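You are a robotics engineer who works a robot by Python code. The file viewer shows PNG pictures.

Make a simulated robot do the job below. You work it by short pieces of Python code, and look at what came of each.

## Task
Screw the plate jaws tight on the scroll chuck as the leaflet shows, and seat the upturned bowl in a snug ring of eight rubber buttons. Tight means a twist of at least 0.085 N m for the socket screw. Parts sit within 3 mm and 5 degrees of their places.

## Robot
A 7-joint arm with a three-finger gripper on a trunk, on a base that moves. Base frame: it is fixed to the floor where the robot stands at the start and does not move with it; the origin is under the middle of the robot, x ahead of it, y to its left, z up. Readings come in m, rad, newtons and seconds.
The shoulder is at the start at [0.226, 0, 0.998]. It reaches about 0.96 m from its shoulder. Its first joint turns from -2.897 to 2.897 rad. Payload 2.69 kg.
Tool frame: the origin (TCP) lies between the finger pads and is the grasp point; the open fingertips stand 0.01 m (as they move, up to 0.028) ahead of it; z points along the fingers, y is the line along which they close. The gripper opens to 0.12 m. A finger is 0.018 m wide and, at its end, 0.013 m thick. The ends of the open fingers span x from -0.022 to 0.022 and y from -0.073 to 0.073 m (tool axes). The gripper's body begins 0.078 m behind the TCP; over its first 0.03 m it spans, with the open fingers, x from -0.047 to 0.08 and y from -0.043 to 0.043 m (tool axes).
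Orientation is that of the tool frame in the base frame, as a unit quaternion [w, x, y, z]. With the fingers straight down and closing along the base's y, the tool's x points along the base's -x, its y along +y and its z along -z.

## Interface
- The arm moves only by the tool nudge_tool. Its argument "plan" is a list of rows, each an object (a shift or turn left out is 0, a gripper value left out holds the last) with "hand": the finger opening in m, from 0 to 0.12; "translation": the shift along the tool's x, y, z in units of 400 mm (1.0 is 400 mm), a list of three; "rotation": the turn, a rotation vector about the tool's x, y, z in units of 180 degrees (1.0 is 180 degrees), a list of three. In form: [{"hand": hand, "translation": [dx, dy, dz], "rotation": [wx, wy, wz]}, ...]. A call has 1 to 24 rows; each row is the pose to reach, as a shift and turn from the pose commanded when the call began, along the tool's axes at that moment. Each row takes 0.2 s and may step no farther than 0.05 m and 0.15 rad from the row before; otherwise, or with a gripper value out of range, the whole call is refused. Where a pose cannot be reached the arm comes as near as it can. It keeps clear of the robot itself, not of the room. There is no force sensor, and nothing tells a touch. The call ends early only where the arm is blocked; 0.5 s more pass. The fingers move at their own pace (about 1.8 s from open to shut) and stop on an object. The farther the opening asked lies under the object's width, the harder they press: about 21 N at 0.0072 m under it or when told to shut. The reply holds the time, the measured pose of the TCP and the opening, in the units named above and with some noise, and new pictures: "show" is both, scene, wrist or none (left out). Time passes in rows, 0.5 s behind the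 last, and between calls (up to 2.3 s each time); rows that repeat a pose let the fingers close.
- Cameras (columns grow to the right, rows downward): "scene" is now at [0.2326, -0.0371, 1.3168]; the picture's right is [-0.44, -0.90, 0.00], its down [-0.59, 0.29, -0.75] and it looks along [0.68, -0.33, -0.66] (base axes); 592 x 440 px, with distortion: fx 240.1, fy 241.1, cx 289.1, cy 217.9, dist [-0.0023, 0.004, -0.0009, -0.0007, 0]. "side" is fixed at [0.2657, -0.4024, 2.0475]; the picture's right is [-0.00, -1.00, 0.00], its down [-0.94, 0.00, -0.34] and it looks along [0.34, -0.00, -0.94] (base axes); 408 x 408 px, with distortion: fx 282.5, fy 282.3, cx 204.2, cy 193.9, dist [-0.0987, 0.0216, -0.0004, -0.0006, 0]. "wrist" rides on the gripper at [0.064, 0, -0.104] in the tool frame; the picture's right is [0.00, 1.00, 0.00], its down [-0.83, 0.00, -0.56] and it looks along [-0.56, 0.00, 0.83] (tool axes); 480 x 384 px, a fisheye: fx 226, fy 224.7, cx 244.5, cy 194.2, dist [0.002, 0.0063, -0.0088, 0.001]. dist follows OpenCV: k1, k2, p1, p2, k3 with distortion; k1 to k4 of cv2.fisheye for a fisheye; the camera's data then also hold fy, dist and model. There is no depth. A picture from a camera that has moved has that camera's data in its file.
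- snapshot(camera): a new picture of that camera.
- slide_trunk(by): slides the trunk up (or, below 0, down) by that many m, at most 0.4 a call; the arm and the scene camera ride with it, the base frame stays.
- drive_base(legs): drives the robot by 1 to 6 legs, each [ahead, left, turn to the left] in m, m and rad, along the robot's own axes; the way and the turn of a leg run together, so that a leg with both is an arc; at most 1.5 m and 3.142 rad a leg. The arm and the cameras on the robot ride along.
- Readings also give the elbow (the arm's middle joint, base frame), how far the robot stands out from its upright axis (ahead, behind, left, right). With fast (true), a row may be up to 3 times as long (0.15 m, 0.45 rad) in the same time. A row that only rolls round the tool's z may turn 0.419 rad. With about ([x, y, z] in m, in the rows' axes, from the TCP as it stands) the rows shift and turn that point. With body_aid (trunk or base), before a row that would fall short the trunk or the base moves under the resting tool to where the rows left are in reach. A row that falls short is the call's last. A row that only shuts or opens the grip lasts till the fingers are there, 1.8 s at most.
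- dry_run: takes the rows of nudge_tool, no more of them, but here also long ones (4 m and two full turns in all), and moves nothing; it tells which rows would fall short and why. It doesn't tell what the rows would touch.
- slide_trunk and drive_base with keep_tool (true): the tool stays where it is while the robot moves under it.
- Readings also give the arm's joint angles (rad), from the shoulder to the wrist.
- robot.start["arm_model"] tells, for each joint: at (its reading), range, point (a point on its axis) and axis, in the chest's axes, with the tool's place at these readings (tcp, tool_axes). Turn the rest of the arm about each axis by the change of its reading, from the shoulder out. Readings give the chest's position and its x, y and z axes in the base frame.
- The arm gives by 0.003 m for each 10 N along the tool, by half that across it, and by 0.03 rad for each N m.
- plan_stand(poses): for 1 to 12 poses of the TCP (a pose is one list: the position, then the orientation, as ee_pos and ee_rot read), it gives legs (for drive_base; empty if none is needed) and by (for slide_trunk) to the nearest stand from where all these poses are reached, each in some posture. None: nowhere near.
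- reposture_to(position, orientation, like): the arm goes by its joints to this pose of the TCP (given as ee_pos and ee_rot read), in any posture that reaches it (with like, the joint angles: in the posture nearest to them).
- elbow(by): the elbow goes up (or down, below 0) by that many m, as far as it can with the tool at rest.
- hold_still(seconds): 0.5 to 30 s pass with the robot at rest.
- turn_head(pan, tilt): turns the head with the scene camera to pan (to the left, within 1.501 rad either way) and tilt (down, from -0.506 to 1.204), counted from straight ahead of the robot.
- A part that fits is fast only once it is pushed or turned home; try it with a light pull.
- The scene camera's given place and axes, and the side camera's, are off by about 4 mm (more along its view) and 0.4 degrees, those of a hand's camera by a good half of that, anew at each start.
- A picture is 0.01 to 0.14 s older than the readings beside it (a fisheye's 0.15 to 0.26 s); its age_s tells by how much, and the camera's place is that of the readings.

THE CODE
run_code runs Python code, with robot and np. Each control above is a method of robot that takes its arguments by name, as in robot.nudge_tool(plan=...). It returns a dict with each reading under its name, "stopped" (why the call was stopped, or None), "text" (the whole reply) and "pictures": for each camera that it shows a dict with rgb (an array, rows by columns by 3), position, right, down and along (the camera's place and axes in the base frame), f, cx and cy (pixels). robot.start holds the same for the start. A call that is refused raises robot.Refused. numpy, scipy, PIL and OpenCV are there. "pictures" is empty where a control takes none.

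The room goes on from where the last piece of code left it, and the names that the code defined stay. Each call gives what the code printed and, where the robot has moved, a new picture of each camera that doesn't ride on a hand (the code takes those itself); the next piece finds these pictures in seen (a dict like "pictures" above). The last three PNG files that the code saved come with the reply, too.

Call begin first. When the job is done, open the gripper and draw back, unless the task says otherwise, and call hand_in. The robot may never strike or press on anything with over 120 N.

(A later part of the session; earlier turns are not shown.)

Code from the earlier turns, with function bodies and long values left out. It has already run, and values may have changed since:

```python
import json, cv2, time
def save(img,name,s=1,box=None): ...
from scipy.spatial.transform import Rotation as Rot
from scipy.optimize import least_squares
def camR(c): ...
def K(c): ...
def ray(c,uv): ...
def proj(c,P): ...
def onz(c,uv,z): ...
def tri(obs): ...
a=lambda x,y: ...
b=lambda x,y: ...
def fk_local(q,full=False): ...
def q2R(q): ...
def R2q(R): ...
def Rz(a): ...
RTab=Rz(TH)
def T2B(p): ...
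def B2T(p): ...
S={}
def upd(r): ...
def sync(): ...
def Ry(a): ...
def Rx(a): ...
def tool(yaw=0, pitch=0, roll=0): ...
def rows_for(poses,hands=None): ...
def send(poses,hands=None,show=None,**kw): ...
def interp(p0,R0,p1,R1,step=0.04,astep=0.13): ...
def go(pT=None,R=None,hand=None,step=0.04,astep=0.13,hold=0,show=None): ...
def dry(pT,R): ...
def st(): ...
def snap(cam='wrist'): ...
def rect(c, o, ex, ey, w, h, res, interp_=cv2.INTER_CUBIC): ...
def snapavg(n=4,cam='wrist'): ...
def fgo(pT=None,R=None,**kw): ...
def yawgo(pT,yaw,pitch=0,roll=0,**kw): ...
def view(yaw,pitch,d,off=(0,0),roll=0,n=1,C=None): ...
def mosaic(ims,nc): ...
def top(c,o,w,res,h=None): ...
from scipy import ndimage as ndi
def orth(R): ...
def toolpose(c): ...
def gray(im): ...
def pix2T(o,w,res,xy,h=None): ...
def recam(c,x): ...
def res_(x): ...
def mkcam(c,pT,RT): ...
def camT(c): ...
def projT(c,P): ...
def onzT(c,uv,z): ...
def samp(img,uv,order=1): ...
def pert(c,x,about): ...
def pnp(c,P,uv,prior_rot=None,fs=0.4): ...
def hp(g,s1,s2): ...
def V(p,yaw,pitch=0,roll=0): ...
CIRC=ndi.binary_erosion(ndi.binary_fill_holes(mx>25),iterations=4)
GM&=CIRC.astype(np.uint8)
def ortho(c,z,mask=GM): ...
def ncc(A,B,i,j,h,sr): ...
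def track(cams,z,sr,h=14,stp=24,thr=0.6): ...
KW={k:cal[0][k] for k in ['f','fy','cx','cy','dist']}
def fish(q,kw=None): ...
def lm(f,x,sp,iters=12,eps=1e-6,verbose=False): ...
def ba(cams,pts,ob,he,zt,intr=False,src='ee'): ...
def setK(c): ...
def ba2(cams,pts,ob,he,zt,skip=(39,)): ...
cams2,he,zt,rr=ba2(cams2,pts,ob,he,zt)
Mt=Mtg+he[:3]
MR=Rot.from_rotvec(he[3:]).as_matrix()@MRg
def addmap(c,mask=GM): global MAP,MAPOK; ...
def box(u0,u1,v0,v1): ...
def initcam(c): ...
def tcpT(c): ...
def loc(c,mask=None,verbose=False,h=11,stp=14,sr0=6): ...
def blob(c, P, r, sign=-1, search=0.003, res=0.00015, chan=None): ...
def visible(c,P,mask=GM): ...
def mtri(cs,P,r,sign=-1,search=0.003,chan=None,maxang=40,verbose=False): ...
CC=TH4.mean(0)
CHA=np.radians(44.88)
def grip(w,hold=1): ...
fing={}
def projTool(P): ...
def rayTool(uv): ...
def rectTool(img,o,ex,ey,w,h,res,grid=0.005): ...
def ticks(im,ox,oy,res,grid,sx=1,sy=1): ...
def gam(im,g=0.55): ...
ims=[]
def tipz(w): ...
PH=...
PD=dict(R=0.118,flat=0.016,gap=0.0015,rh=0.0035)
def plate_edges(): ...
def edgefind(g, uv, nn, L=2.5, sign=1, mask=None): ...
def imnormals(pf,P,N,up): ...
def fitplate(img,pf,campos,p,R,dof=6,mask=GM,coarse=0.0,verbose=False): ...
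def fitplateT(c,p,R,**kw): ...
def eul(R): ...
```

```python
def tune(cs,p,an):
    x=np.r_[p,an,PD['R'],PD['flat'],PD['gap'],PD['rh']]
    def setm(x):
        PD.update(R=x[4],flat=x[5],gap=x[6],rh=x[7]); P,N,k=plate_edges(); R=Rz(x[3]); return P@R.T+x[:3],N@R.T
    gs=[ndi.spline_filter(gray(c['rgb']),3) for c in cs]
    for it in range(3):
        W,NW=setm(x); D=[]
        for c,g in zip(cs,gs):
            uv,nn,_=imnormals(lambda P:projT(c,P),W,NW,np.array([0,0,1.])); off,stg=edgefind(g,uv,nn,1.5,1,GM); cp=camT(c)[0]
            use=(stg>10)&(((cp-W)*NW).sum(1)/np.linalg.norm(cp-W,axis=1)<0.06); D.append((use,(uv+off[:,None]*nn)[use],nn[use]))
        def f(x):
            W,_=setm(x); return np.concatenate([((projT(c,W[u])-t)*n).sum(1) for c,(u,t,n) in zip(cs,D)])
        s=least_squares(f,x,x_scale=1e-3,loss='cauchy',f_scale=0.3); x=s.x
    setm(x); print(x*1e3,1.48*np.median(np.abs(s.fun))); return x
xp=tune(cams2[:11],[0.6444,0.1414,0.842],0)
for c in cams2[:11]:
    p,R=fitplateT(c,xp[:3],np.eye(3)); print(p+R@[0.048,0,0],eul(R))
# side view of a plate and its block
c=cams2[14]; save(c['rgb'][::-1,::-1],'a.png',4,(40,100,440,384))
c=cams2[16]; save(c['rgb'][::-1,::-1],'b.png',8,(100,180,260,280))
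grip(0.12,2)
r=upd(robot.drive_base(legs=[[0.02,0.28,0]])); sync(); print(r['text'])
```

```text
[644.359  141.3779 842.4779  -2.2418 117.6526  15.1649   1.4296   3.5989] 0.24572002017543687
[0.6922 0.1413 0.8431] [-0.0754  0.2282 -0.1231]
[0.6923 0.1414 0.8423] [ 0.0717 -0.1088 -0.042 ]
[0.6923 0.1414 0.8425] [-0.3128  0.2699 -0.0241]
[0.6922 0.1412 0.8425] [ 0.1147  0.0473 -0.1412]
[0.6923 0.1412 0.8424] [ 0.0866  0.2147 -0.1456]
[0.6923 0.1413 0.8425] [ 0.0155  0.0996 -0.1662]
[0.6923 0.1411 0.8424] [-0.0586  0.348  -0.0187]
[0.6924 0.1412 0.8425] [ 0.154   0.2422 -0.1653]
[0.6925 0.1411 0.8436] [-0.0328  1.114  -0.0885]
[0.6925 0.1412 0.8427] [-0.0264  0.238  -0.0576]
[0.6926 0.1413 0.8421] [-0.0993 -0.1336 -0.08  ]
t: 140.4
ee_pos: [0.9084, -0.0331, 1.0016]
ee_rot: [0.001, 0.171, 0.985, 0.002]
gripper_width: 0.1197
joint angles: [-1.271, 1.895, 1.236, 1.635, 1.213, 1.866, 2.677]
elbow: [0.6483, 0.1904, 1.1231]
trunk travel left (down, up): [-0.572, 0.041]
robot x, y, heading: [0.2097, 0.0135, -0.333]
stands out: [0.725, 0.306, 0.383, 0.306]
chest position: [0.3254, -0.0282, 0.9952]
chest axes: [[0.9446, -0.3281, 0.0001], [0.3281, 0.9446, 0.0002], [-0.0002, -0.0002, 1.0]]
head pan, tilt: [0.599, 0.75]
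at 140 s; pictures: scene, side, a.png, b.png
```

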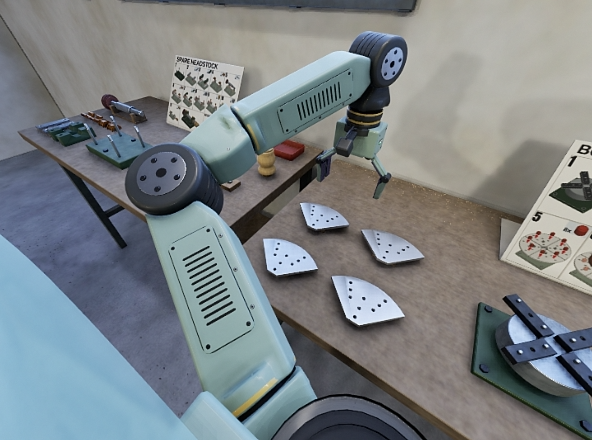

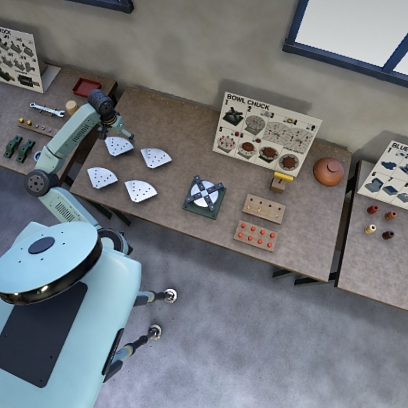

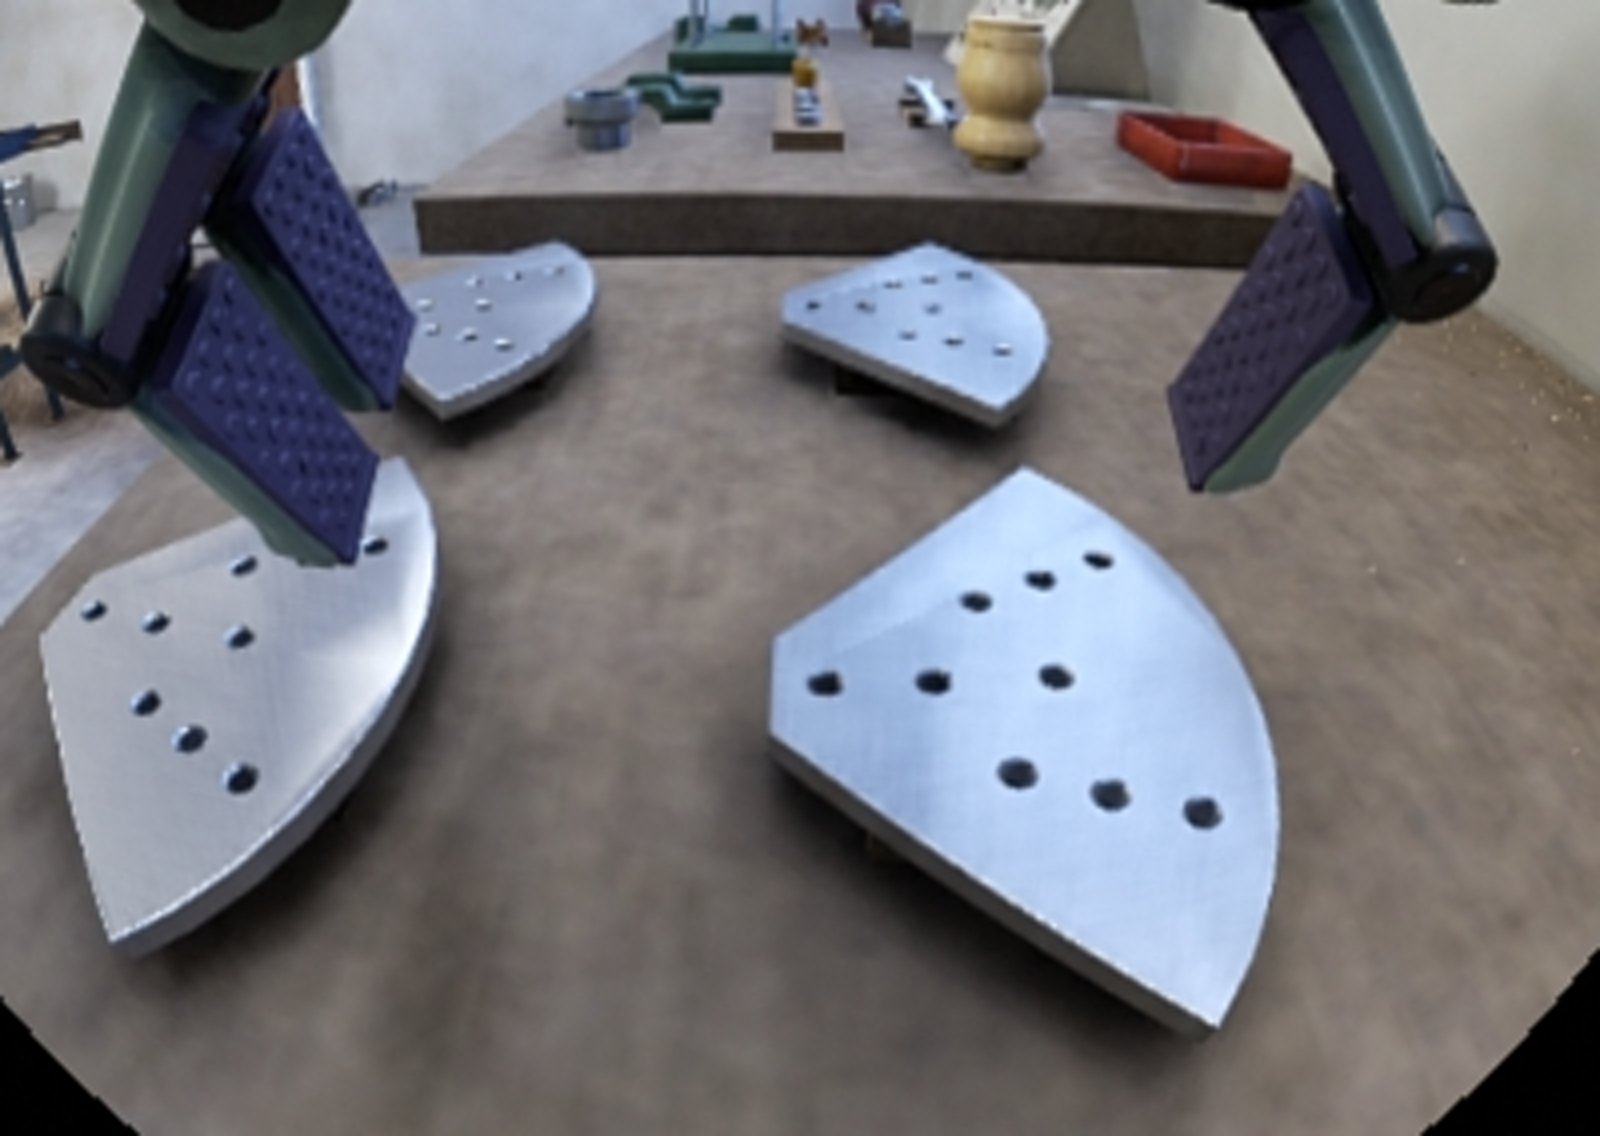

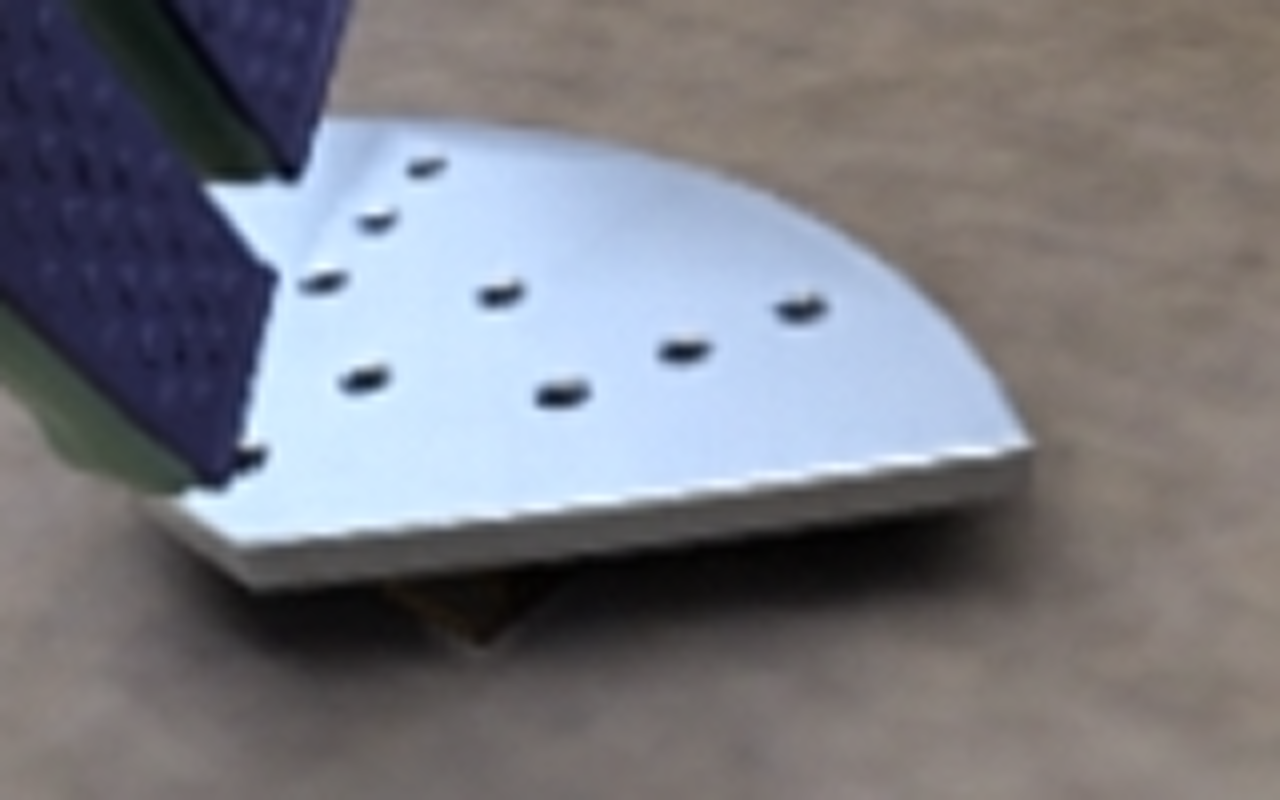

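```python
PL={}
for nm,g_,ks in [('p4',[0.6444,0.1414],[12]),('p2',[0.826,0.141],[12,14]),('p3',[0.644,0.35],[12]),('p1',[0.826,0.35],[12,13])]:
    for k in ks:
        p,R=fitplateT(cams2[k],g_+[0.8425],np.eye(3),dof=3,coarse=0.012,verbose=True); print(nm,p,eul(R))
    PL[nm]=(p,R)
p,R=PL['p2']; e=R@np.array([1,-1,0])/2**.5; n=R@np.array([-1,-1,0])/2**.5
im=rect(cams2[16],p+e*0.07-n*PD['gap']+[0,0,-0.008],e,[0,0,-1],0.12,0.04,0.0001)
save(ticks(gam(im),0.07,0.008,0.0001,0.002),'a.png')
def gmask(w):
    # hand mask for any opening
    m=np.ones((384,480),np.uint8); tz=tipz(w)+0.002
    def hull(P): cv2.fillConvexPoly(m,cv2.convexHull(np.round(projTool(np.array(P))).astype(np.int32)),0)
    for sg,xs in ((1,(-0.024,0.025)),(-1,(-0.011,0.012))):
        hull([[x,sg*y,z] for x in xs for y in (w/2-0.002,w/2+0.016) for z in (tz,tz-0.03,tz-0.06)])
        hull([[x,sg*y,z] for x in xs for y,z in ((w/2-0.002,tz-0.05),(w/2+0.022,tz-0.05),(w/2+0.022,tz-0.065),(0.012,-0.08),(0.04,-0.08),((w/2+0.06)/2,-0.06))])
    m[384-104:,:]=0
    return m&CIRC.astype(np.uint8)
def look(n=1,mask=None,verbose=False):
    c=snapavg(n); m=gmask(S['w']) if mask is None else mask&gmask(S['w'])
    c=loc(c,m,verbose); c['mask']=m; S['c']=c; return c
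def rerr(Ra,Rb): return np.degrees(Rot.from_matrix(Ra@Rb.T).as_rotvec())
def tsync(c):
    S['cp']=T2B(c['T']); S['cR']=RTab@c['TR']
def servo(pT,R,tol=0.00015,atol=0.12,n=6,mask=None,hold=2,verbose=True,first=True):
    pT=np.array(pT,float)
    if first: go(pT,R,hold=hold)
    for i in range(n+1):
        c=look(mask=mask); e=pT-c['T']; ea=rerr(RTab.T@R,c['TR'])
        if verbose: print(' servo',i,'e mm',np.round(e*1e3,2),'deg',np.round(ea,2),'n',c['n'],'rd',np.round((B2T(S['p'])-c['T'])*1e3,2))
        if c['n']<8: raise RuntimeError('lost')
        tsync(c)
        if (np.abs(e).max()<tol and np.abs(ea).max()<atol) or i==n: return c
        go(pT,R,hold=hold)
def yawpath(pT,y0,y1):
    p0=B2T(S['cp']); n=int(np.ceil(abs(y1-y0)/120-1e-9)) or 1
    for k in range(1,n+1): go(p0+(np.array(pT)-p0)*k/n,tool(y0+(y1-y0)*k/n))
yawpath([0.71,0.141,0.93],0,270); st()
c=servo([0.7108,0.1413,0.885],tool(270)); st()
im=c['rgb'].copy(); im[c['mask']==0]//=2; save(im[::-1,::-1],'b.png',2)
```

```text
n 164 mad 0.141 bias mm [0.06, None, -0.04, None]
p4 [0.6441 0.1414 0.8425] [ 0.      0.     -0.1608]
n 195 mad 0.145 bias mm [0.03, -0.1, -0.0, None]
p2 [0.8244 0.1408 0.8425] [ 0.      0.     -0.0253]
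n 202 mad 0.158 bias mm [0.03, -0.07, -0.02, -0.11]
p2 [0.8244 0.1412 0.8425] [ 0.      0.     -0.1704]
n 111 mad 0.162 bias mm [0.04, None, 0.06, -0.22]
p3 [0.6444 0.341  0.8425] [0.     0.     0.1064]
n 194 mad 0.133 bias mm [0.09, -0.12, -0.07, None]
p1 [0.8247 0.3409 0.8425] [ 0.      0.     -0.0845]
n 143 mad 0.262 bias mm [0.17, -0.15, -0.42, None]
p1 [0.825  0.3419 0.8425] [ 0.      0.     -0.6342]
T [0.7072 0.1408 0.9297] cmd [0.71  0.141 0.93 ] rot err deg [0.1598 0.0274 0.2322] w 0.1197 q [-1.508  1.944  1.141  2.349  1.011  1.592 -2.499] t 149.6
 servo 0 e mm [ 0.66 -0.69 -2.18] deg [-0.04 -0.23 -0.12] n 109 rd [-0.14 -0.82 -0.38]
 servo 1 e mm [-0.52 -0.21  0.42] deg [-0.08 -0.14 -0.08] n 107 rd [-0.25 -1.55  0.62]
 servo 2 e mm [0.46 0.5  0.41] deg [0.33 0.22 0.44] n 106 rd [-0.15 -0.72 -0.29]
 servo 3 e mm [0.26 0.62 0.36] deg [-0.11 -0.08 -0.13] n 106 rd [-0.26 -0.58 -0.34]
 servo 4 e mm [-0.56 -0.12  0.35] deg [-0.07 -0.11 -0.09] n 107 rd [-0.74  0.72 -0.85]
 servo 5 e mm [0.28 0.46 0.42] deg [-0.07 -0.12 -0.08] n 105 rd [-0.96 -1.1   1.52]
 servo 6 e mm [ 0.27 -0.85  0.4 ] deg [ 0.06  0.63 -0.09] n 108 rd [ 1.15 -0.6   1.5 ]
T [0.7117 0.1416 0.8861] cmd [0.7105 0.1422 0.8846] rot err deg [-0.0558 -0.1291 -0.1739] w 0.1197 q [-1.503  1.902  1.248  2.412  1.124  1.52  -2.522] t 154.8
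at 155 s; pictures: scene, side, a.png, b.png
```

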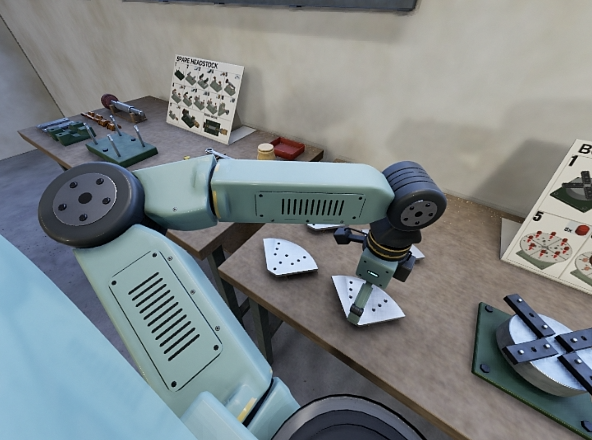

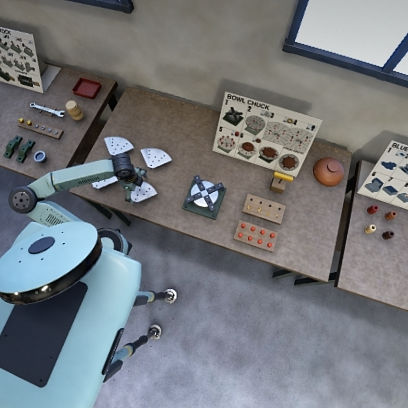

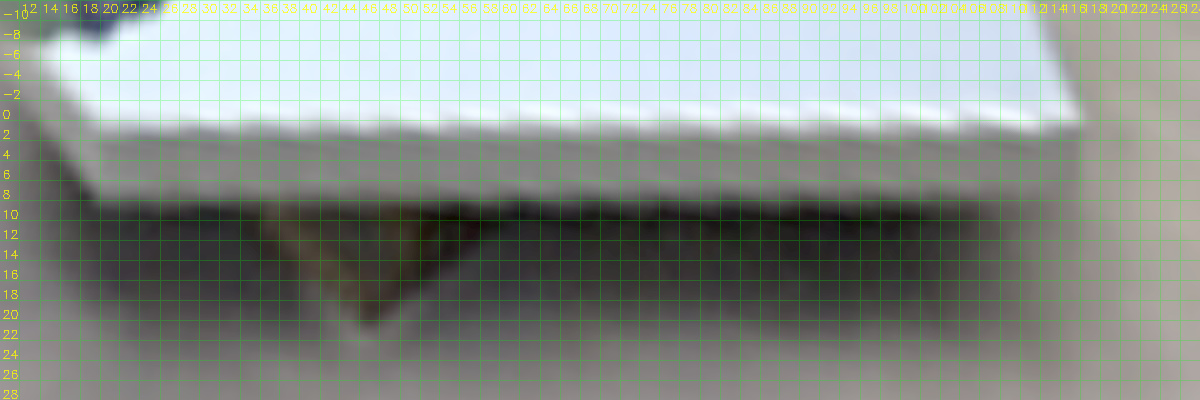

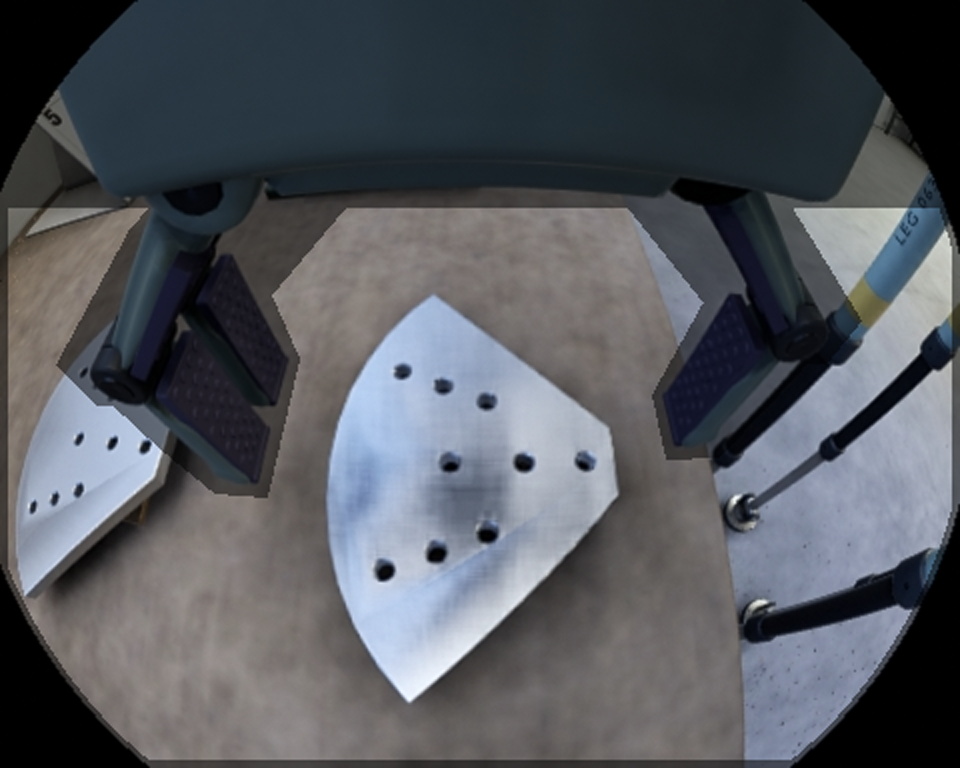

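```python
c0=look(); tsync(c0); base=c0['T'].copy(); Rb=c0['TR'].copy(); q0=S['q'].copy()
def step(d,rv=(0,0,0),hold=2):
    go(base+np.array(d)*1e-3,RTab@Rot.from_rotvec(np.radians(rv)).as_matrix()@Rb,hold=hold); c=look()
    print(np.array(d),np.array(rv),'true',np.round((c['T']-base)*1e3,2),np.round(rerr(c['TR'],Rb),2),'rd',np.round((B2T(S['p'])-base)*1e3,2),'dq',np.round((S['q']-q0)*1e3).astype(int),S['r']['chest position'])
for i in range(3): step((0,0,0))
for x in [0.3,0.6,0.9,1.2,1.5,1.8,2.1,1.8,1.5,1.2,0.9,0.6,0.3,0]: step((x,0,0))
for x in [0.3,0.6,0.9,1.2,1.5,1.2,0.9,0.6,0.3,0]: step((0,0,x))
```

```text
[0 0 0] [0 0 0] true [ 0.05 -0.    0.96] [0.01 0.02 0.01] rd [ 1.08 -0.51  1.5 ] dq [0 0 0 0 0 0 2] [0.327, -0.0294, 0.9934]
[0 0 0] [0 0 0] true [ 0.02 -0.02  0.95] [ 0.   -0.    0.01] rd [ 1.08 -0.51  1.5 ] dq [0 0 0 0 0 0 2] [0.327, -0.0294, 0.9934]
[0 0 0] [0 0 0] true [0.01 0.   0.92] [-0.01 -0.01  0.01] rd [ 1.08 -0.51  1.5 ] dq [0 0 0 0 0 0 2] [0.327, -0.0294, 0.9934]
[0.3 0.  0. ] [0 0 0] true [ 0.04 -0.01  0.95] [-0.    0.01  0.01] rd [ 1.08 -0.51  1.5 ] dq [0 0 0 0 0 0 2] [0.327, -0.0294, 0.9934]
[0.6 0.  0. ] [0 0 0] true [0.03 0.02 0.95] [-0.01  0.01  0.01] rd [ 1.08 -0.51  1.5 ] dq [0 0 0 0 0 0 2] [0.327, -0.0294, 0.9934]
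[0.9 0.  0. ] [0 0 0] true [0.87 0.61 0.96] [ 0.01  0.04 -0.01] rd [1.62 1.27 2.2 ] dq [ 0  0  2 -2  0  0  3] [0.327, -0.0294, 0.9934]
[1.2 0.  0. ] [0 0 0] true [0.8  0.57 0.98] [0.   0.   0.01] rd [1.62 1.27 2.3 ] dq [ 0  0  2 -2  0  0  3] [0.327, -0.0294, 0.9934]
[1.5 0.  0. ] [0 0 0] true [0.87 0.6  0.99] [0.   0.04 0.  ] rd [1.71 1.3  2.3 ] dq [ 0  0  2 -2  0  0  3] [0.327, -0.0294, 0.9934]
[1.8 0.  0. ] [0 0 0] true [ 1.43 -0.32 -0.1 ] [0.02 0.04 0.02] rd [ 1.34 -0.63  0.6 ] dq [ 4  0  5 -2  3 -2  0] [0.327, -0.0294, 0.9934]
[2.1 0.  0. ] [0 0 0] true [2.32 0.34 1.03] [ 0.01  0.06 -0.01] rd [ 2.56 -0.2   1.5 ] dq [ 4  0  3 -5  2  0  3] [0.327, -0.0294, 0.9934]
[1.8 0.  0. ] [0 0 0] true [2.29 0.32 0.97] [ 0.02  0.05 -0.01] rd [ 2.47 -0.24  1.5 ] dq [ 4  0  5 -5  2  0  3] [0.327, -0.0294, 0.9934]
[1.5 0.  0. ] [0 0 0] true [ 1.33 -0.27 -0.05] [0.02 0.03 0.01] rd [ 1.37 -0.41  1.3 ] dq [ 4  0  5 -3  2 -2  2] [0.327, -0.0294, 0.9934]
[1.2 0.  0. ] [0 0 0] true [ 1.85 -0.03  0.51] [0.03 0.05 0.  ] rd [ 1.37 -0.41  1.4 ] dq [ 4  0  5 -3  2 -2  2] [0.327, -0.0294, 0.9934]
[0.9 0.  0. ] [0 0 0] true [1.8  0.01 0.48] [-0.    0.03  0.01] rd [ 1.37 -0.41  1.4 ] dq [ 4  0  5 -3  2 -2  2] [0.327, -0.0294, 0.9934]
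[0.6 0.  0. ] [0 0 0] true [ 0.98 -0.5   0.48] [-0.01  0.01  0.  ] rd [1.2  0.06 0.4 ] dq [ 4  0  3 -2  2 -2  0] [0.327, -0.0294, 0.9934]
[0.3 0.  0. ] [0 0 0] true [ 0.92 -0.55  0.53] [0.01 0.01 0.01] rd [1.2  0.06 0.4 ] dq [ 4  0  3 -2  0 -2  0] [0.327, -0.0294, 0.9934]
[0 0 0] [0 0 0] true [ 0.95 -0.54  0.52] [0.01 0.01 0.01] rd [1.2  0.06 0.4 ] dq [ 4  0  3 -2  0 -2  0] [0.327, -0.0294, 0.9934]
[0.  0.  0.3] [0 0 0] true [ 0.95 -0.52  0.49] [-0.    0.01  0.  ] rd [1.2  0.06 0.4 ] dq [ 4  0  3 -2  0 -2  0] [0.327, -0.0294, 0.9934]
[0.  0.  0.6] [0 0 0] true [0.39 0.29 0.49] [0.01 0.01 0.01] rd [0.72 0.21 1.  ] dq [ 0  0  2  0  0 -2  2] [0.327, -0.0294, 0.9934]
[0.  0.  0.9] [0 0 0] true [0.38 0.21 1.08] [-0.01  0.04 -0.01] rd [0.88 0.37 2.5 ] dq [ 0  0  0 -2 -2  0  2] [0.3269, -0.0294, 0.9934]
[0.  0.  1.2] [0 0 0] true [0.37 0.24 1.47] [0.01 0.03 0.  ] rd [0.88 0.37 2.5 ] dq [ 0  0  0 -2 -2  0  2] [0.327, -0.0294, 0.9934]
[0.  0.  1.5] [0 0 0] true [0.42 0.27 1.45] [-0.01  0.05 -0.01] rd [0.88 0.37 2.4 ] dq [ 0  0  0 -2 -2  0  2] [0.327, -0.0294, 0.9934]
[0.  0.  1.2] [0 0 0] true [0.34 0.24 1.46] [0.   0.01 0.  ] rd [0.88 0.37 2.5 ] dq [ 0  0  0 -2 -2  0  2] [0.327, -0.0294, 0.9934]
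[0.  0.  0.9] [0 0 0] true [0.34 0.28 1.46] [-0.    0.01  0.  ] rd [0.88 0.37 2.5 ] dq [ 0  0  0 -2 -2  0  2] [0.327, -0.0294, 0.9934]
[0.  0.  0.6] [0 0 0] true [0.38 0.25 1.47] [-0.    0.03  0.  ] rd [0.88 0.37 2.4 ] dq [ 0  0  0 -2 -2  0  2] [0.327, -0.0294, 0.9934]
[0.  0.  0.3] [0 0 0] true [0.36 0.25 0.38] [0.02 0.05 0.01] rd [ 0.46 -0.84  0.5 ] dq [ 0  0  3  0  0 -2  2] [0.327, -0.0294, 0.9934]
[0 0 0] [0 0 0] true [0.34 0.26 0.42] [-0.    0.02  0.  ] rd [ 0.46 -0.84  0.5 ] dq [ 0  0  3  0  0 -2  2] [0.327, -0.0294, 0.9934]
at 174 s; pictures: scene, side
```

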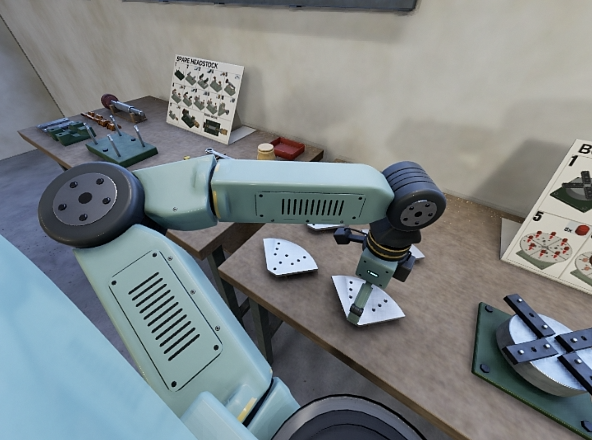

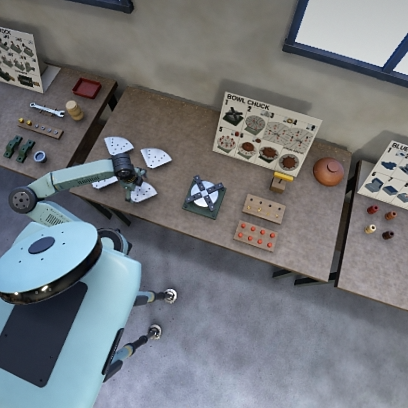

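```python
def wait(s=0.5): return upd(robot.hold_still(seconds=s))
def step(d,rv=(0,0,0),hold=0):
    t0=S['r']['t']; go(base+np.array(d)*1e-3,RTab@Rot.from_rotvec(np.radians(rv)).as_matrix()@Rb,hold=hold); t1=S['r']['t']; rd0=S['p'].copy(); wait(0.8); c=look()
    print(np.array(d),np.array(rv),'true',np.round((c['T']-base)*1e3,2),np.round(rerr(c['TR'],Rb),2),'rd',np.round((B2T(S['p'])-base)*1e3,2),'rdchg',np.round(B2T(S['p']-rd0)*1e3,1),round(t1-t0,1))
    return (c['T']-base)*1e3
for x in [0,0.4,0.8,1.2,1.6,2.0,2.4,2.0,1.6,1.2,0.8,0.4,0]: step((0,x,0))
for x in [0.2,0.4,0.6,0.8,1.0,0.8,0.6,0.4,0.2,0]: step((0,0,0),(x,0,0))
for i in range(3):
    go(base+[0,0,0.01],RTab@Rb); step((0,0,0))
```

```text
[0 0 0] [0 0 0] true [0.31 0.22 0.43] [0.02 0.01 0.  ] rd [ 0.46 -0.84  0.5 ] rdchg [-0.1 -0.   0. ] 0.3
[0.  0.4 0. ] [0 0 0] true [0.36 0.27 0.44] [0.01 0.04 0.  ] rd [ 0.46 -0.84  0.5 ] rdchg [-0.1 -0.   0. ] 0.3
[0.  0.8 0. ] [0 0 0] true [0.34 0.27 0.41] [-0.01  0.02 -0.  ] rd [ 0.46 -0.84  0.5 ] rdchg [0. 0. 0.] 0.3
[0.  1.2 0. ] [0 0 0] true [-0.27  1.    0.46] [0.03 0.02 0.01] rd [-0.37  0.88  1.5 ] rdchg [ 0.  -0.1  0. ] 0.4
[0.  1.6 0. ] [0 0 0] true [0.52 1.63 0.43] [0.01 0.02 0.01] rd [0.55 1.   0.6 ] rdchg [0. 0. 0.] 0.4
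[0. 2. 0.] [0 0 0] true [0.56 1.66 0.42] [-0.    0.02 -0.  ] rd [0.55 1.   0.6 ] rdchg [0. 0. 0.] 0.3
[0.  2.4 0. ] [0 0 0] true [1.39 2.18 0.39] [ 0.01  0.02 -0.01] rd [ 1.43  1.52 -0.  ] rdchg [0. 0. 0.] 0.5
[0. 2. 0.] [0 0 0] true [1.34 2.18 0.4 ] [ 0.02 -0.    0.  ] rd [ 1.43  1.52 -0.  ] rdchg [0. 0. 0.] 0.3
[0.  1.6 0. ] [0 0 0] true [1.34 2.2  0.4 ] [0.01 0.01 0.  ] rd [ 1.43  1.52 -0.  ] rdchg [0. 0. 0.] 0.3
[0.  1.2 0. ] [0 0 0] true [1.09 0.75 0.39] [0.02 0.01 0.01] rd [1.88 1.15 1.2 ] rdchg [-0.   0.1  0. ] 0.5
[0.  0.8 0. ] [0 0 0] true [1.14 0.8  0.38] [0.   0.03 0.01] rd [1.88 1.15 1.2 ] rdchg [0. 0. 0.] 0.2
[0.  0.4 0. ] [0 0 0] true [1.12 0.81 0.42] [-0.    0.02  0.  ] rd [1.88 1.15 1.2 ] rdchg [0. 0. 0.] 0.3
[0 0 0] [0 0 0] true [0.29 0.22 0.39] [0.01 0.03 0.01] rd [1.04 0.21 0.3 ] rdchg [0. 0. 0.] 0.4
[0 0 0] [0.2 0.  0. ] true [0.24 0.16 0.38] [0.03 0.02 0.01] rd [1.04 0.21 0.3 ] rdchg [0. 0. 0.] 0.3
[0 0 0] [0.4 0.  0. ] true [0.35 0.16 0.37] [0.42 0.32 0.  ] rd [1.04 0.21 0.3 ] rdchg [0. 0. 0.] 0.5
[0 0 0] [0.6 0.  0. ] true [0.31 0.15 0.35] [0.41 0.31 0.01] rd [1.07 0.12 0.3 ] rdchg [ 0.  -0.1  0. ] 0.2
[0 0 0] [0.8 0.  0. ] true [0.31 0.14 0.4 ] [0.42 0.31 0.01] rd [1.04 0.21 0.3 ] rdchg [0. 0. 0.] 0.3
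[0 0 0] [1. 0. 0.] true [0.29 0.02 0.36] [1.11 0.16 0.  ] rd [0.98 0.09 0.3 ] rdchg [-0.1 -0.  -0.1] 0.5
[0 0 0] [0.8 0.  0. ] true [0.3  0.   0.39] [1.13 0.18 0.01] rd [0.98 0.09 0.3 ] rdchg [0. 0. 0.] 0.2
[0 0 0] [0.6 0.  0. ] true [0.29 0.18 0.36] [0.42 0.29 0.01] rd [1.04 0.21 0.3 ] rdchg [0.  0.  0.1] 0.4
[0 0 0] [0.4 0.  0. ] true [0.33 0.14 0.39] [0.43 0.31 0.  ] rd [1.04 0.21 0.3 ] rdchg [0. 0. 0.] 0.3
[0 0 0] [0.2 0.  0. ] true [0.27 0.12 0.42] [0.44 0.31 0.02] rd [1.04 0.21 0.3 ] rdchg [0. 0. 0.] 0.3
[0 0 0] [0 0 0] true [0.24 0.2  0.39] [0.02 0.02 0.01] rd [1.04 0.21 0.3 ] rdchg [0.  0.  0.1] 0.4
[0 0 0] [0 0 0] true [ 0.43  0.17 -0.42] [0.01 0.01 0.01] rd [0.24 0.36 0.9 ] rdchg [0.  0.  0.3] 0.6
[0 0 0] [0 0 0] true [ 0.45 -1.13  0.56] [-0.02  0.02 -0.  ] rd [ 0.78 -1.47  1.9 ] rdchg [-0.   0.1 -0.4] 0.7
[0 0 0] [0 0 0] true [ 0.45 -0.53  0.63] [ 0.01 -0.03  0.01] rd [ 0.61 -2.48  1.6 ] rdchg [-0.1  0.1  0.3] 0.6
at 206 s; pictures: scene, side
```

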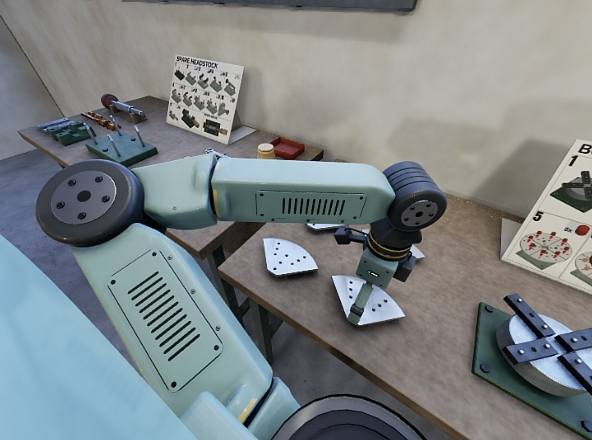

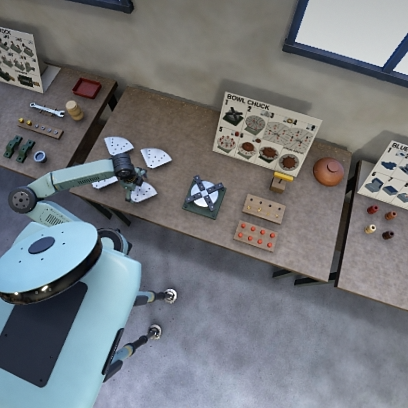

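```python
def step(d,stp):
    t0=S['r']['t']; go(base+np.array(d)*1e-3,RTab@Rb,step=stp); t1=S['r']['t']; wait(0.5); c=look()
    print(np.array(d),stp,'true',np.round((c['T']-base)*1e3,2),np.round(rerr(c['TR'],Rb),2),'rd',np.round((B2T(S['p'])-base)*1e3,2),round(t1-t0,1),S['r']['chest position'],S['r']['elbow'])
for z in [2,4,6,8,6,4,2,0]: step((0,0,z),0.002)
for z in [10,0,10,0]: step((0,0,z),0.001)
for z in [10,0,10,0]: step((0,0,z),0.01)
for z in [30,0]: step((0,0,z),0.005)
```

```text
[0 0 2] 0.002 true [ 0.55 -0.5   1.68] [0.03 0.02 0.  ] rd [ 0.13 -0.53  1.4 ] 0.4 [0.327, -0.0294, 0.9934] [0.5849, 0.2343, 1.1247]
[0 0 4] 0.002 true [ 0.23 -0.19  4.22] [0.03 0.01 0.01] rd [-0.24 -0.66  4.3 ] 0.7 [0.327, -0.0294, 0.9934] [0.5805, 0.2374, 1.1226]
[0 0 6] 0.002 true [ 0.25 -0.13  6.25] [0.03 0.02 0.01] rd [-0.4  -0.82  6.1 ] 0.4 [0.327, -0.0294, 0.9934] [0.58, 0.2309, 1.1275]
[0 0 8] 0.002 true [-0.34  0.77  8.25] [-0.01  0.01  0.  ] rd [-0.87  0.81  8.8 ] 0.5 [0.327, -0.0294, 0.9934] [0.5804, 0.2342, 1.127]
[0 0 6] 0.002 true [-0.25  0.66  6.89] [ 0.   -0.    0.01] rd [-1.09  0.52  7.3 ] 0.7 [0.3275, -0.0283, 0.9957] [0.5821, 0.2353, 1.1228]
[0 0 4] 0.002 true [-0.24  0.65  4.92] [ 0.01  0.03 -0.  ] rd [-0.62  0.69  4.8 ] 0.4 [0.3275, -0.0283, 0.9957] [0.582, 0.2354, 1.1208]
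[0 0 2] 0.002 true [ 0.34 -0.2   2.88] [ 0.02  0.08 -0.  ] rd [-0.38 -0.29  2.6 ] 0.5 [0.3275, -0.0283, 0.9957] [0.5861, 0.2376, 1.1237]
[0 0 0] 0.002 true [ 0.31 -0.12  0.44] [ 0.01  0.03 -0.01] rd [-1.14 -0.24  1.4 ] 0.6 [0.3275, -0.0283, 0.9957] [0.5886, 0.2345, 1.1191]
[ 0  0 10] 0.001 true [ 0.5  -0.38  9.67] [0.   0.01 0.01] rd [ 0.29 -0.37  9.8 ] 2.2 [0.3275, -0.0283, 0.9957] [0.5823, 0.2372, 1.1243]
[0 0 0] 0.001 true [-0.02 -0.43  0.59] [0.   0.05 0.01] rd [-0.09 -0.5   0.5 ] 2.3 [0.3275, -0.0283, 0.9957] [0.5832, 0.236, 1.1224]
[ 0  0 10] 0.001 true [ 0.41 -0.44 10.17] [-0.    0.01  0.01] rd [ 1.06 -1.05 10.8 ] 2.4 [0.3275, -0.0283, 0.9957] [0.5823, 0.235, 1.1269]
[0 0 0] 0.001 true [ 0.23 -0.22  0.55] [-0.02  0.02 -0.  ] rd [-0.18 -0.54  1.3 ] 2.3 [0.3275, -0.0283, 0.9957] [0.5855, 0.236, 1.1242]
[ 0  0 10] 0.01 true [-0.06 -0.65 10.26] [-0.01 -0.01  0.  ] rd [-0.53 -0.45 10.8 ] 0.7 [0.3275, -0.0283, 0.9957] [0.58, 0.2381, 1.1278]
[0 0 0] 0.01 true [-0.03 -0.63 -0.13] [0.01 0.02 0.01] rd [-0.03 -1.86 -0.8 ] 0.5 [0.3275, -0.0283, 0.9957] [0.5825, 0.2332, 1.1255]
[ 0  0 10] 0.01 true [-0.05 -0.48 10.28] [ 0.    0.01 -0.01] rd [ 0.48 -2.42  9.7 ] 0.6 [0.3275, -0.0283, 0.9957] [0.5828, 0.2298, 1.1311]
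[0 0 0] 0.01 true [ 0.05 -0.57  0.26] [0.01 0.01 0.01] rd [ 0.01 -0.47  0.4 ] 0.7 [0.3275, -0.0283, 0.9957] [0.5838, 0.2352, 1.1256]
[ 0  0 30] 0.005 true [-0.13 -0.3  30.32] [-0.    0.01 -0.01] rd [-0.54 -0.13 30.9 ] 1.4 [0.3275, -0.0283, 0.996] [0.5797, 0.2334, 1.1325]
[0 0 0] 0.005 true [ 0.72 -0.51  0.19] [0.01 0.02 0.01] rd [ 0.49 -0.93  0.3 ] 1.7 [0.3275, -0.0283, 0.996] [0.5842, 0.2357, 1.1216]
at 234 s; pictures: scene, side
```

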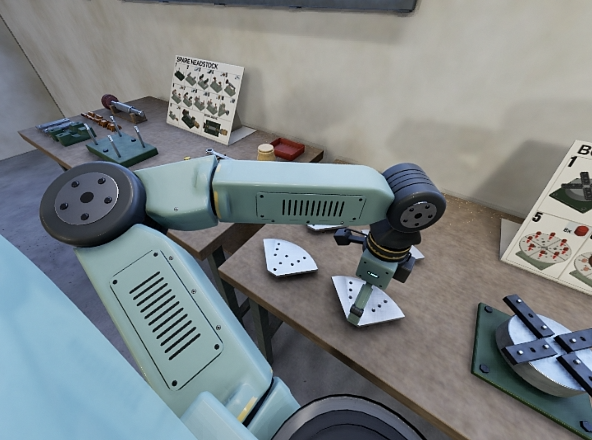

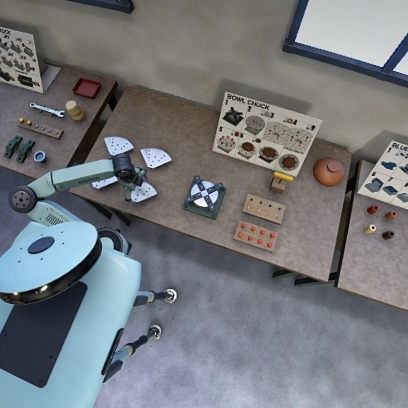

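```python
def adj(c,g=1.0,gr=None):
    gr=g if gr is None else gr
    S['cp']=S['cp']+g*(T2B(c['T'])-S['cp'])
    S['cR']=Rot.from_rotvec(gr*Rot.from_matrix(RTab@c['TR']@S['cR'].T).as_rotvec()).as_matrix()@S['cR']
def servo(pT,R,tol=0.0004,ztol=0.0006,atol=0.35,n=8,mask=None,verbose=True,first=True,pt=(0,0,0),up=0.004,g0=1.0):
    # pt: point in the tool frame whose error counts
    pT=np.array(pT,float); RT=RTab.T@R; pt=np.array(pt,float)
    if first: go(pT,R)
    for i in range(n+1):
        wait(0.5); c=look(mask=mask); e=pT+RT@pt-c['T']-c['TR']@pt; ea=rerr(RT,c['TR'])
        if verbose: print(' servo',i,'e mm',np.round(e*1e3,2),'deg',np.round(ea,2),'n',c['n'])
        if c['n']<8: raise RuntimeError('lost')
        done=(np.hypot(e[0],e[1])<tol and abs(e[2])<ztol and np.abs(ea).max()<atol)
        g=g0 if i==0 else max(1/(i+1),0.35)
        if done or i==n:
            adj(c,min(g,0.5)); c['ok']=done; return c
        adj(c,g)
        ps=[(T2B(pT+[0,0,up]),R)]*2+[(T2B(pT),R)] if up and np.abs(e).max()<0.0012 else interp(S['cp'],S['cR'],T2B(pT),R)
        send(ps)
def fitheld(c,p,R,**kw): return fitplate(c['rgb'],projTool,Mt,p,R,mask=c['mask'],**kw)
RTP=np.array([[0,1,0],[1,0,0],[0,0,-1.]])  # tool axes in the plate frame
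def pick_plate(nm):
    p,R=PL[nm]; yaw=270+eul(R)[2]; ctr=p+R@[0.0664,0,0]
    go([ctr[0],ctr[1],0.885],tool(yaw),hand=0.116); wait(0.5); c=look(); adj(c)
    p,R=fitplateT(c,p,R,dof=3,coarse=0.003,mask=c['mask'],verbose=True); PL[nm]=(p,R); print(p,eul(R))
    yaw=270+eul(R)[2]; ctr=p+R@[0.0664,0,0]
    c=servo([ctr[0],ctr[1],0.8534],tool(yaw),tol=0.0006,ztol=0.0004)
    grip(0.104,1); grip(0.09,3); wait(0.5); print('w',S['w'])
    c=look(); h0=(c['TR'].T@(p-c['T']),c['TR'].T@R); h=fitheld(c,*h0,verbose=True); print('held',h[0]*1e3,rerr(h[1],RTP.T),'pred',h0[0]*1e3)
    go(B2T(S['cp'])+[0,0,0.02],step=0.007); wait(0.5)
    c=look(2); h=fitheld(c,*h,verbose=True); print('held',h[0]*1e3,rerr(h[1],RTP.T),S['w'])
    return c,h
c,h=pick_plate('p4')
save(c['rgb'][::-1,::-1],'a.png',2.5)
```

```text
n 246 mad 0.213 bias mm [-0.04, -0.02, -0.07, 0.04]
[0.6444 0.1412 0.8425] [ 0.      0.     -0.0882]
 servo 0 e mm [-0.26 -0.16 -0.11] deg [-0.12 -0.08 -0.17] n 46
w 0.1029
n 215 mad 0.260 bias mm [-0.05, 0.04, -0.04, None]
held [  0.0013 -66.0027  11.0803] [ 0.1359 -0.1183  0.1309] pred [ -0.0752 -66.5652  11.2127]
n 213 mad 0.236 bias mm [-0.03, 0.05, -0.05, None]
held [ -0.0142 -66.0245  11.3369] [-0.0023 -0.1517  0.1127] 0.1029
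at 240 s; pictures: scene, side, a.png
```

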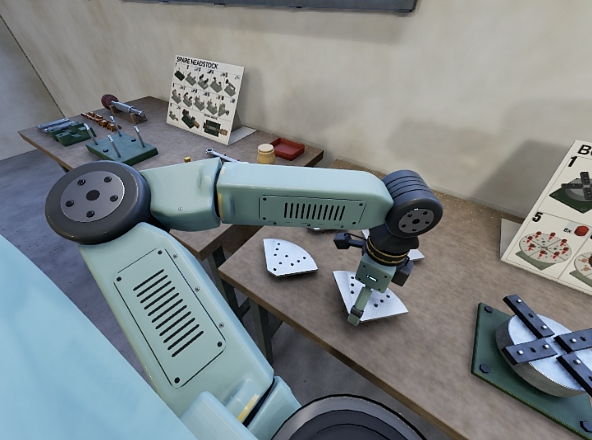

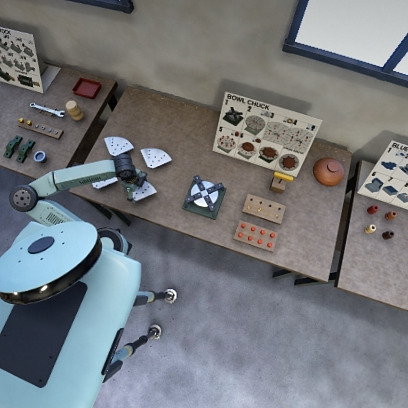

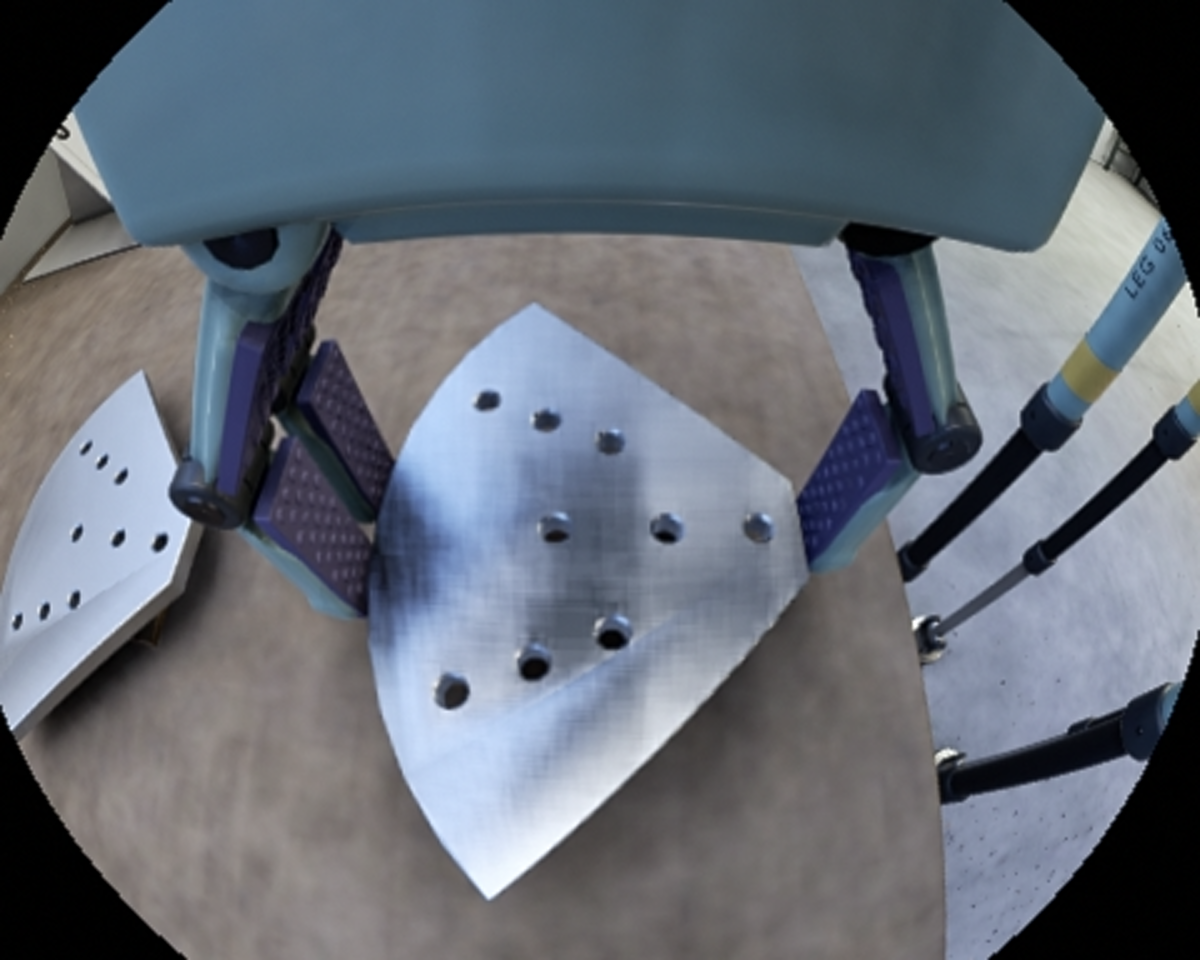

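```python
def heldmask(h):
    P,N,k=plate_edges(); Q=(P+N*0.004)[k>0]; Q=np.r_[Q,Q+[0,0,-0.008]]@h[1].T+h[0]
    m=np.ones((384,480),np.uint8); cv2.fillConvexPoly(m,cv2.convexHull(np.round(projTool(Q)).astype(np.int32)),0); return m
ZC=0.9004; ZP=ZC+0.008
def plate_tool(k,h,dz):
    Rp=Rz(CHA+k*np.pi/2); pp=np.array([CC[0],CC[1],ZP+dz]); Rt=Rp@h[1].T
    return pp-Rt@h[0],RTab@Rt
def plate_err(c,h,k):
    p=c['T']+c['TR']@h[0]; R=c['TR']@h[1]; Rp=Rz(CHA+k*np.pi/2); pp=np.array([CC[0],CC[1],ZP])
    return [np.round((p+R@[x,0,-0.008]-pp-Rp@[x,0,-0.008])*1e3,2) for x in (0.026,0.074)],np.round(rerr(R,Rp),2)
def hover_plate(k,h,yaw):
    p0=B2T(S['cp']); go([p0[0],p0[1],0.97],step=0.025)
    pT,R=plate_tool(k,h,0.04)
    go([p0[0]*0.5+pT[0]*0.5,0.05,0.97],step=0.03); yawpath([pT[0],pT[1],0.97],270,yaw); st()
    go(pT,R,step=0.02); wait(0.5); c=look(2,mask=heldmask(h),verbose=True); adj(c)
    c['mask']=gmask(S['w']); h=fitheld(c,*h,verbose=True); print('held',h[0]*1e3,rerr(h[1],RTP.T))
    pT,R=plate_tool(k,h,0.008); go(pT,R,step=0.012)
    c=servo(pT,R,tol=0.0003,mask=heldmask(h),pt=h[0]+h[1]@[0.05,0,-0.008],first=False,g0=0.5); print(plate_err(c,h,k))
    return c,h
c,h=hover_plate(3,h,225)
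save(c['rgb'][::-1,::-1],'a.png',2.5)
```

```text
T [ 0.8297 -0.1978  0.9705] cmd [ 0.8307 -0.1957  0.97  ] rot err deg [-0.2801  0.2296 -0.1445] w 0.1029 q [-0.298  1.974  1.386  1.648  1.147  1.705 -2.192] t 244.1
loc n 152 mad 0.064 d [0.409  0.4763 0.7943] [-0.1069 -0.0309  0.0286] sig [0.0492 0.0506 0.0244]
n 200 mad 0.300 bias mm [-0.04, 0.05, -0.04, None]
held [ -0.0642 -66.1512  10.9664] [ 0.2726 -0.3017  0.1874]
 servo 0 e mm [-0.02 -1.5  -0.35] deg [ 0.1  -0.28  0.21] n 134
 servo 1 e mm [-0.63 -0.43  0.36] deg [ 0.07 -0.29 -0.28] n 130
 servo 2 e mm [-0.19  0.09 -0.29] deg [-0.24  0.08 -0.28] n 131
([array([ 0.1 , -0.17,  8.34]), array([ 0.27, -0.01,  8.24])], array([ 0.24, -0.08,  0.28]))
at 249 s; pictures: scene, side, a.png
```

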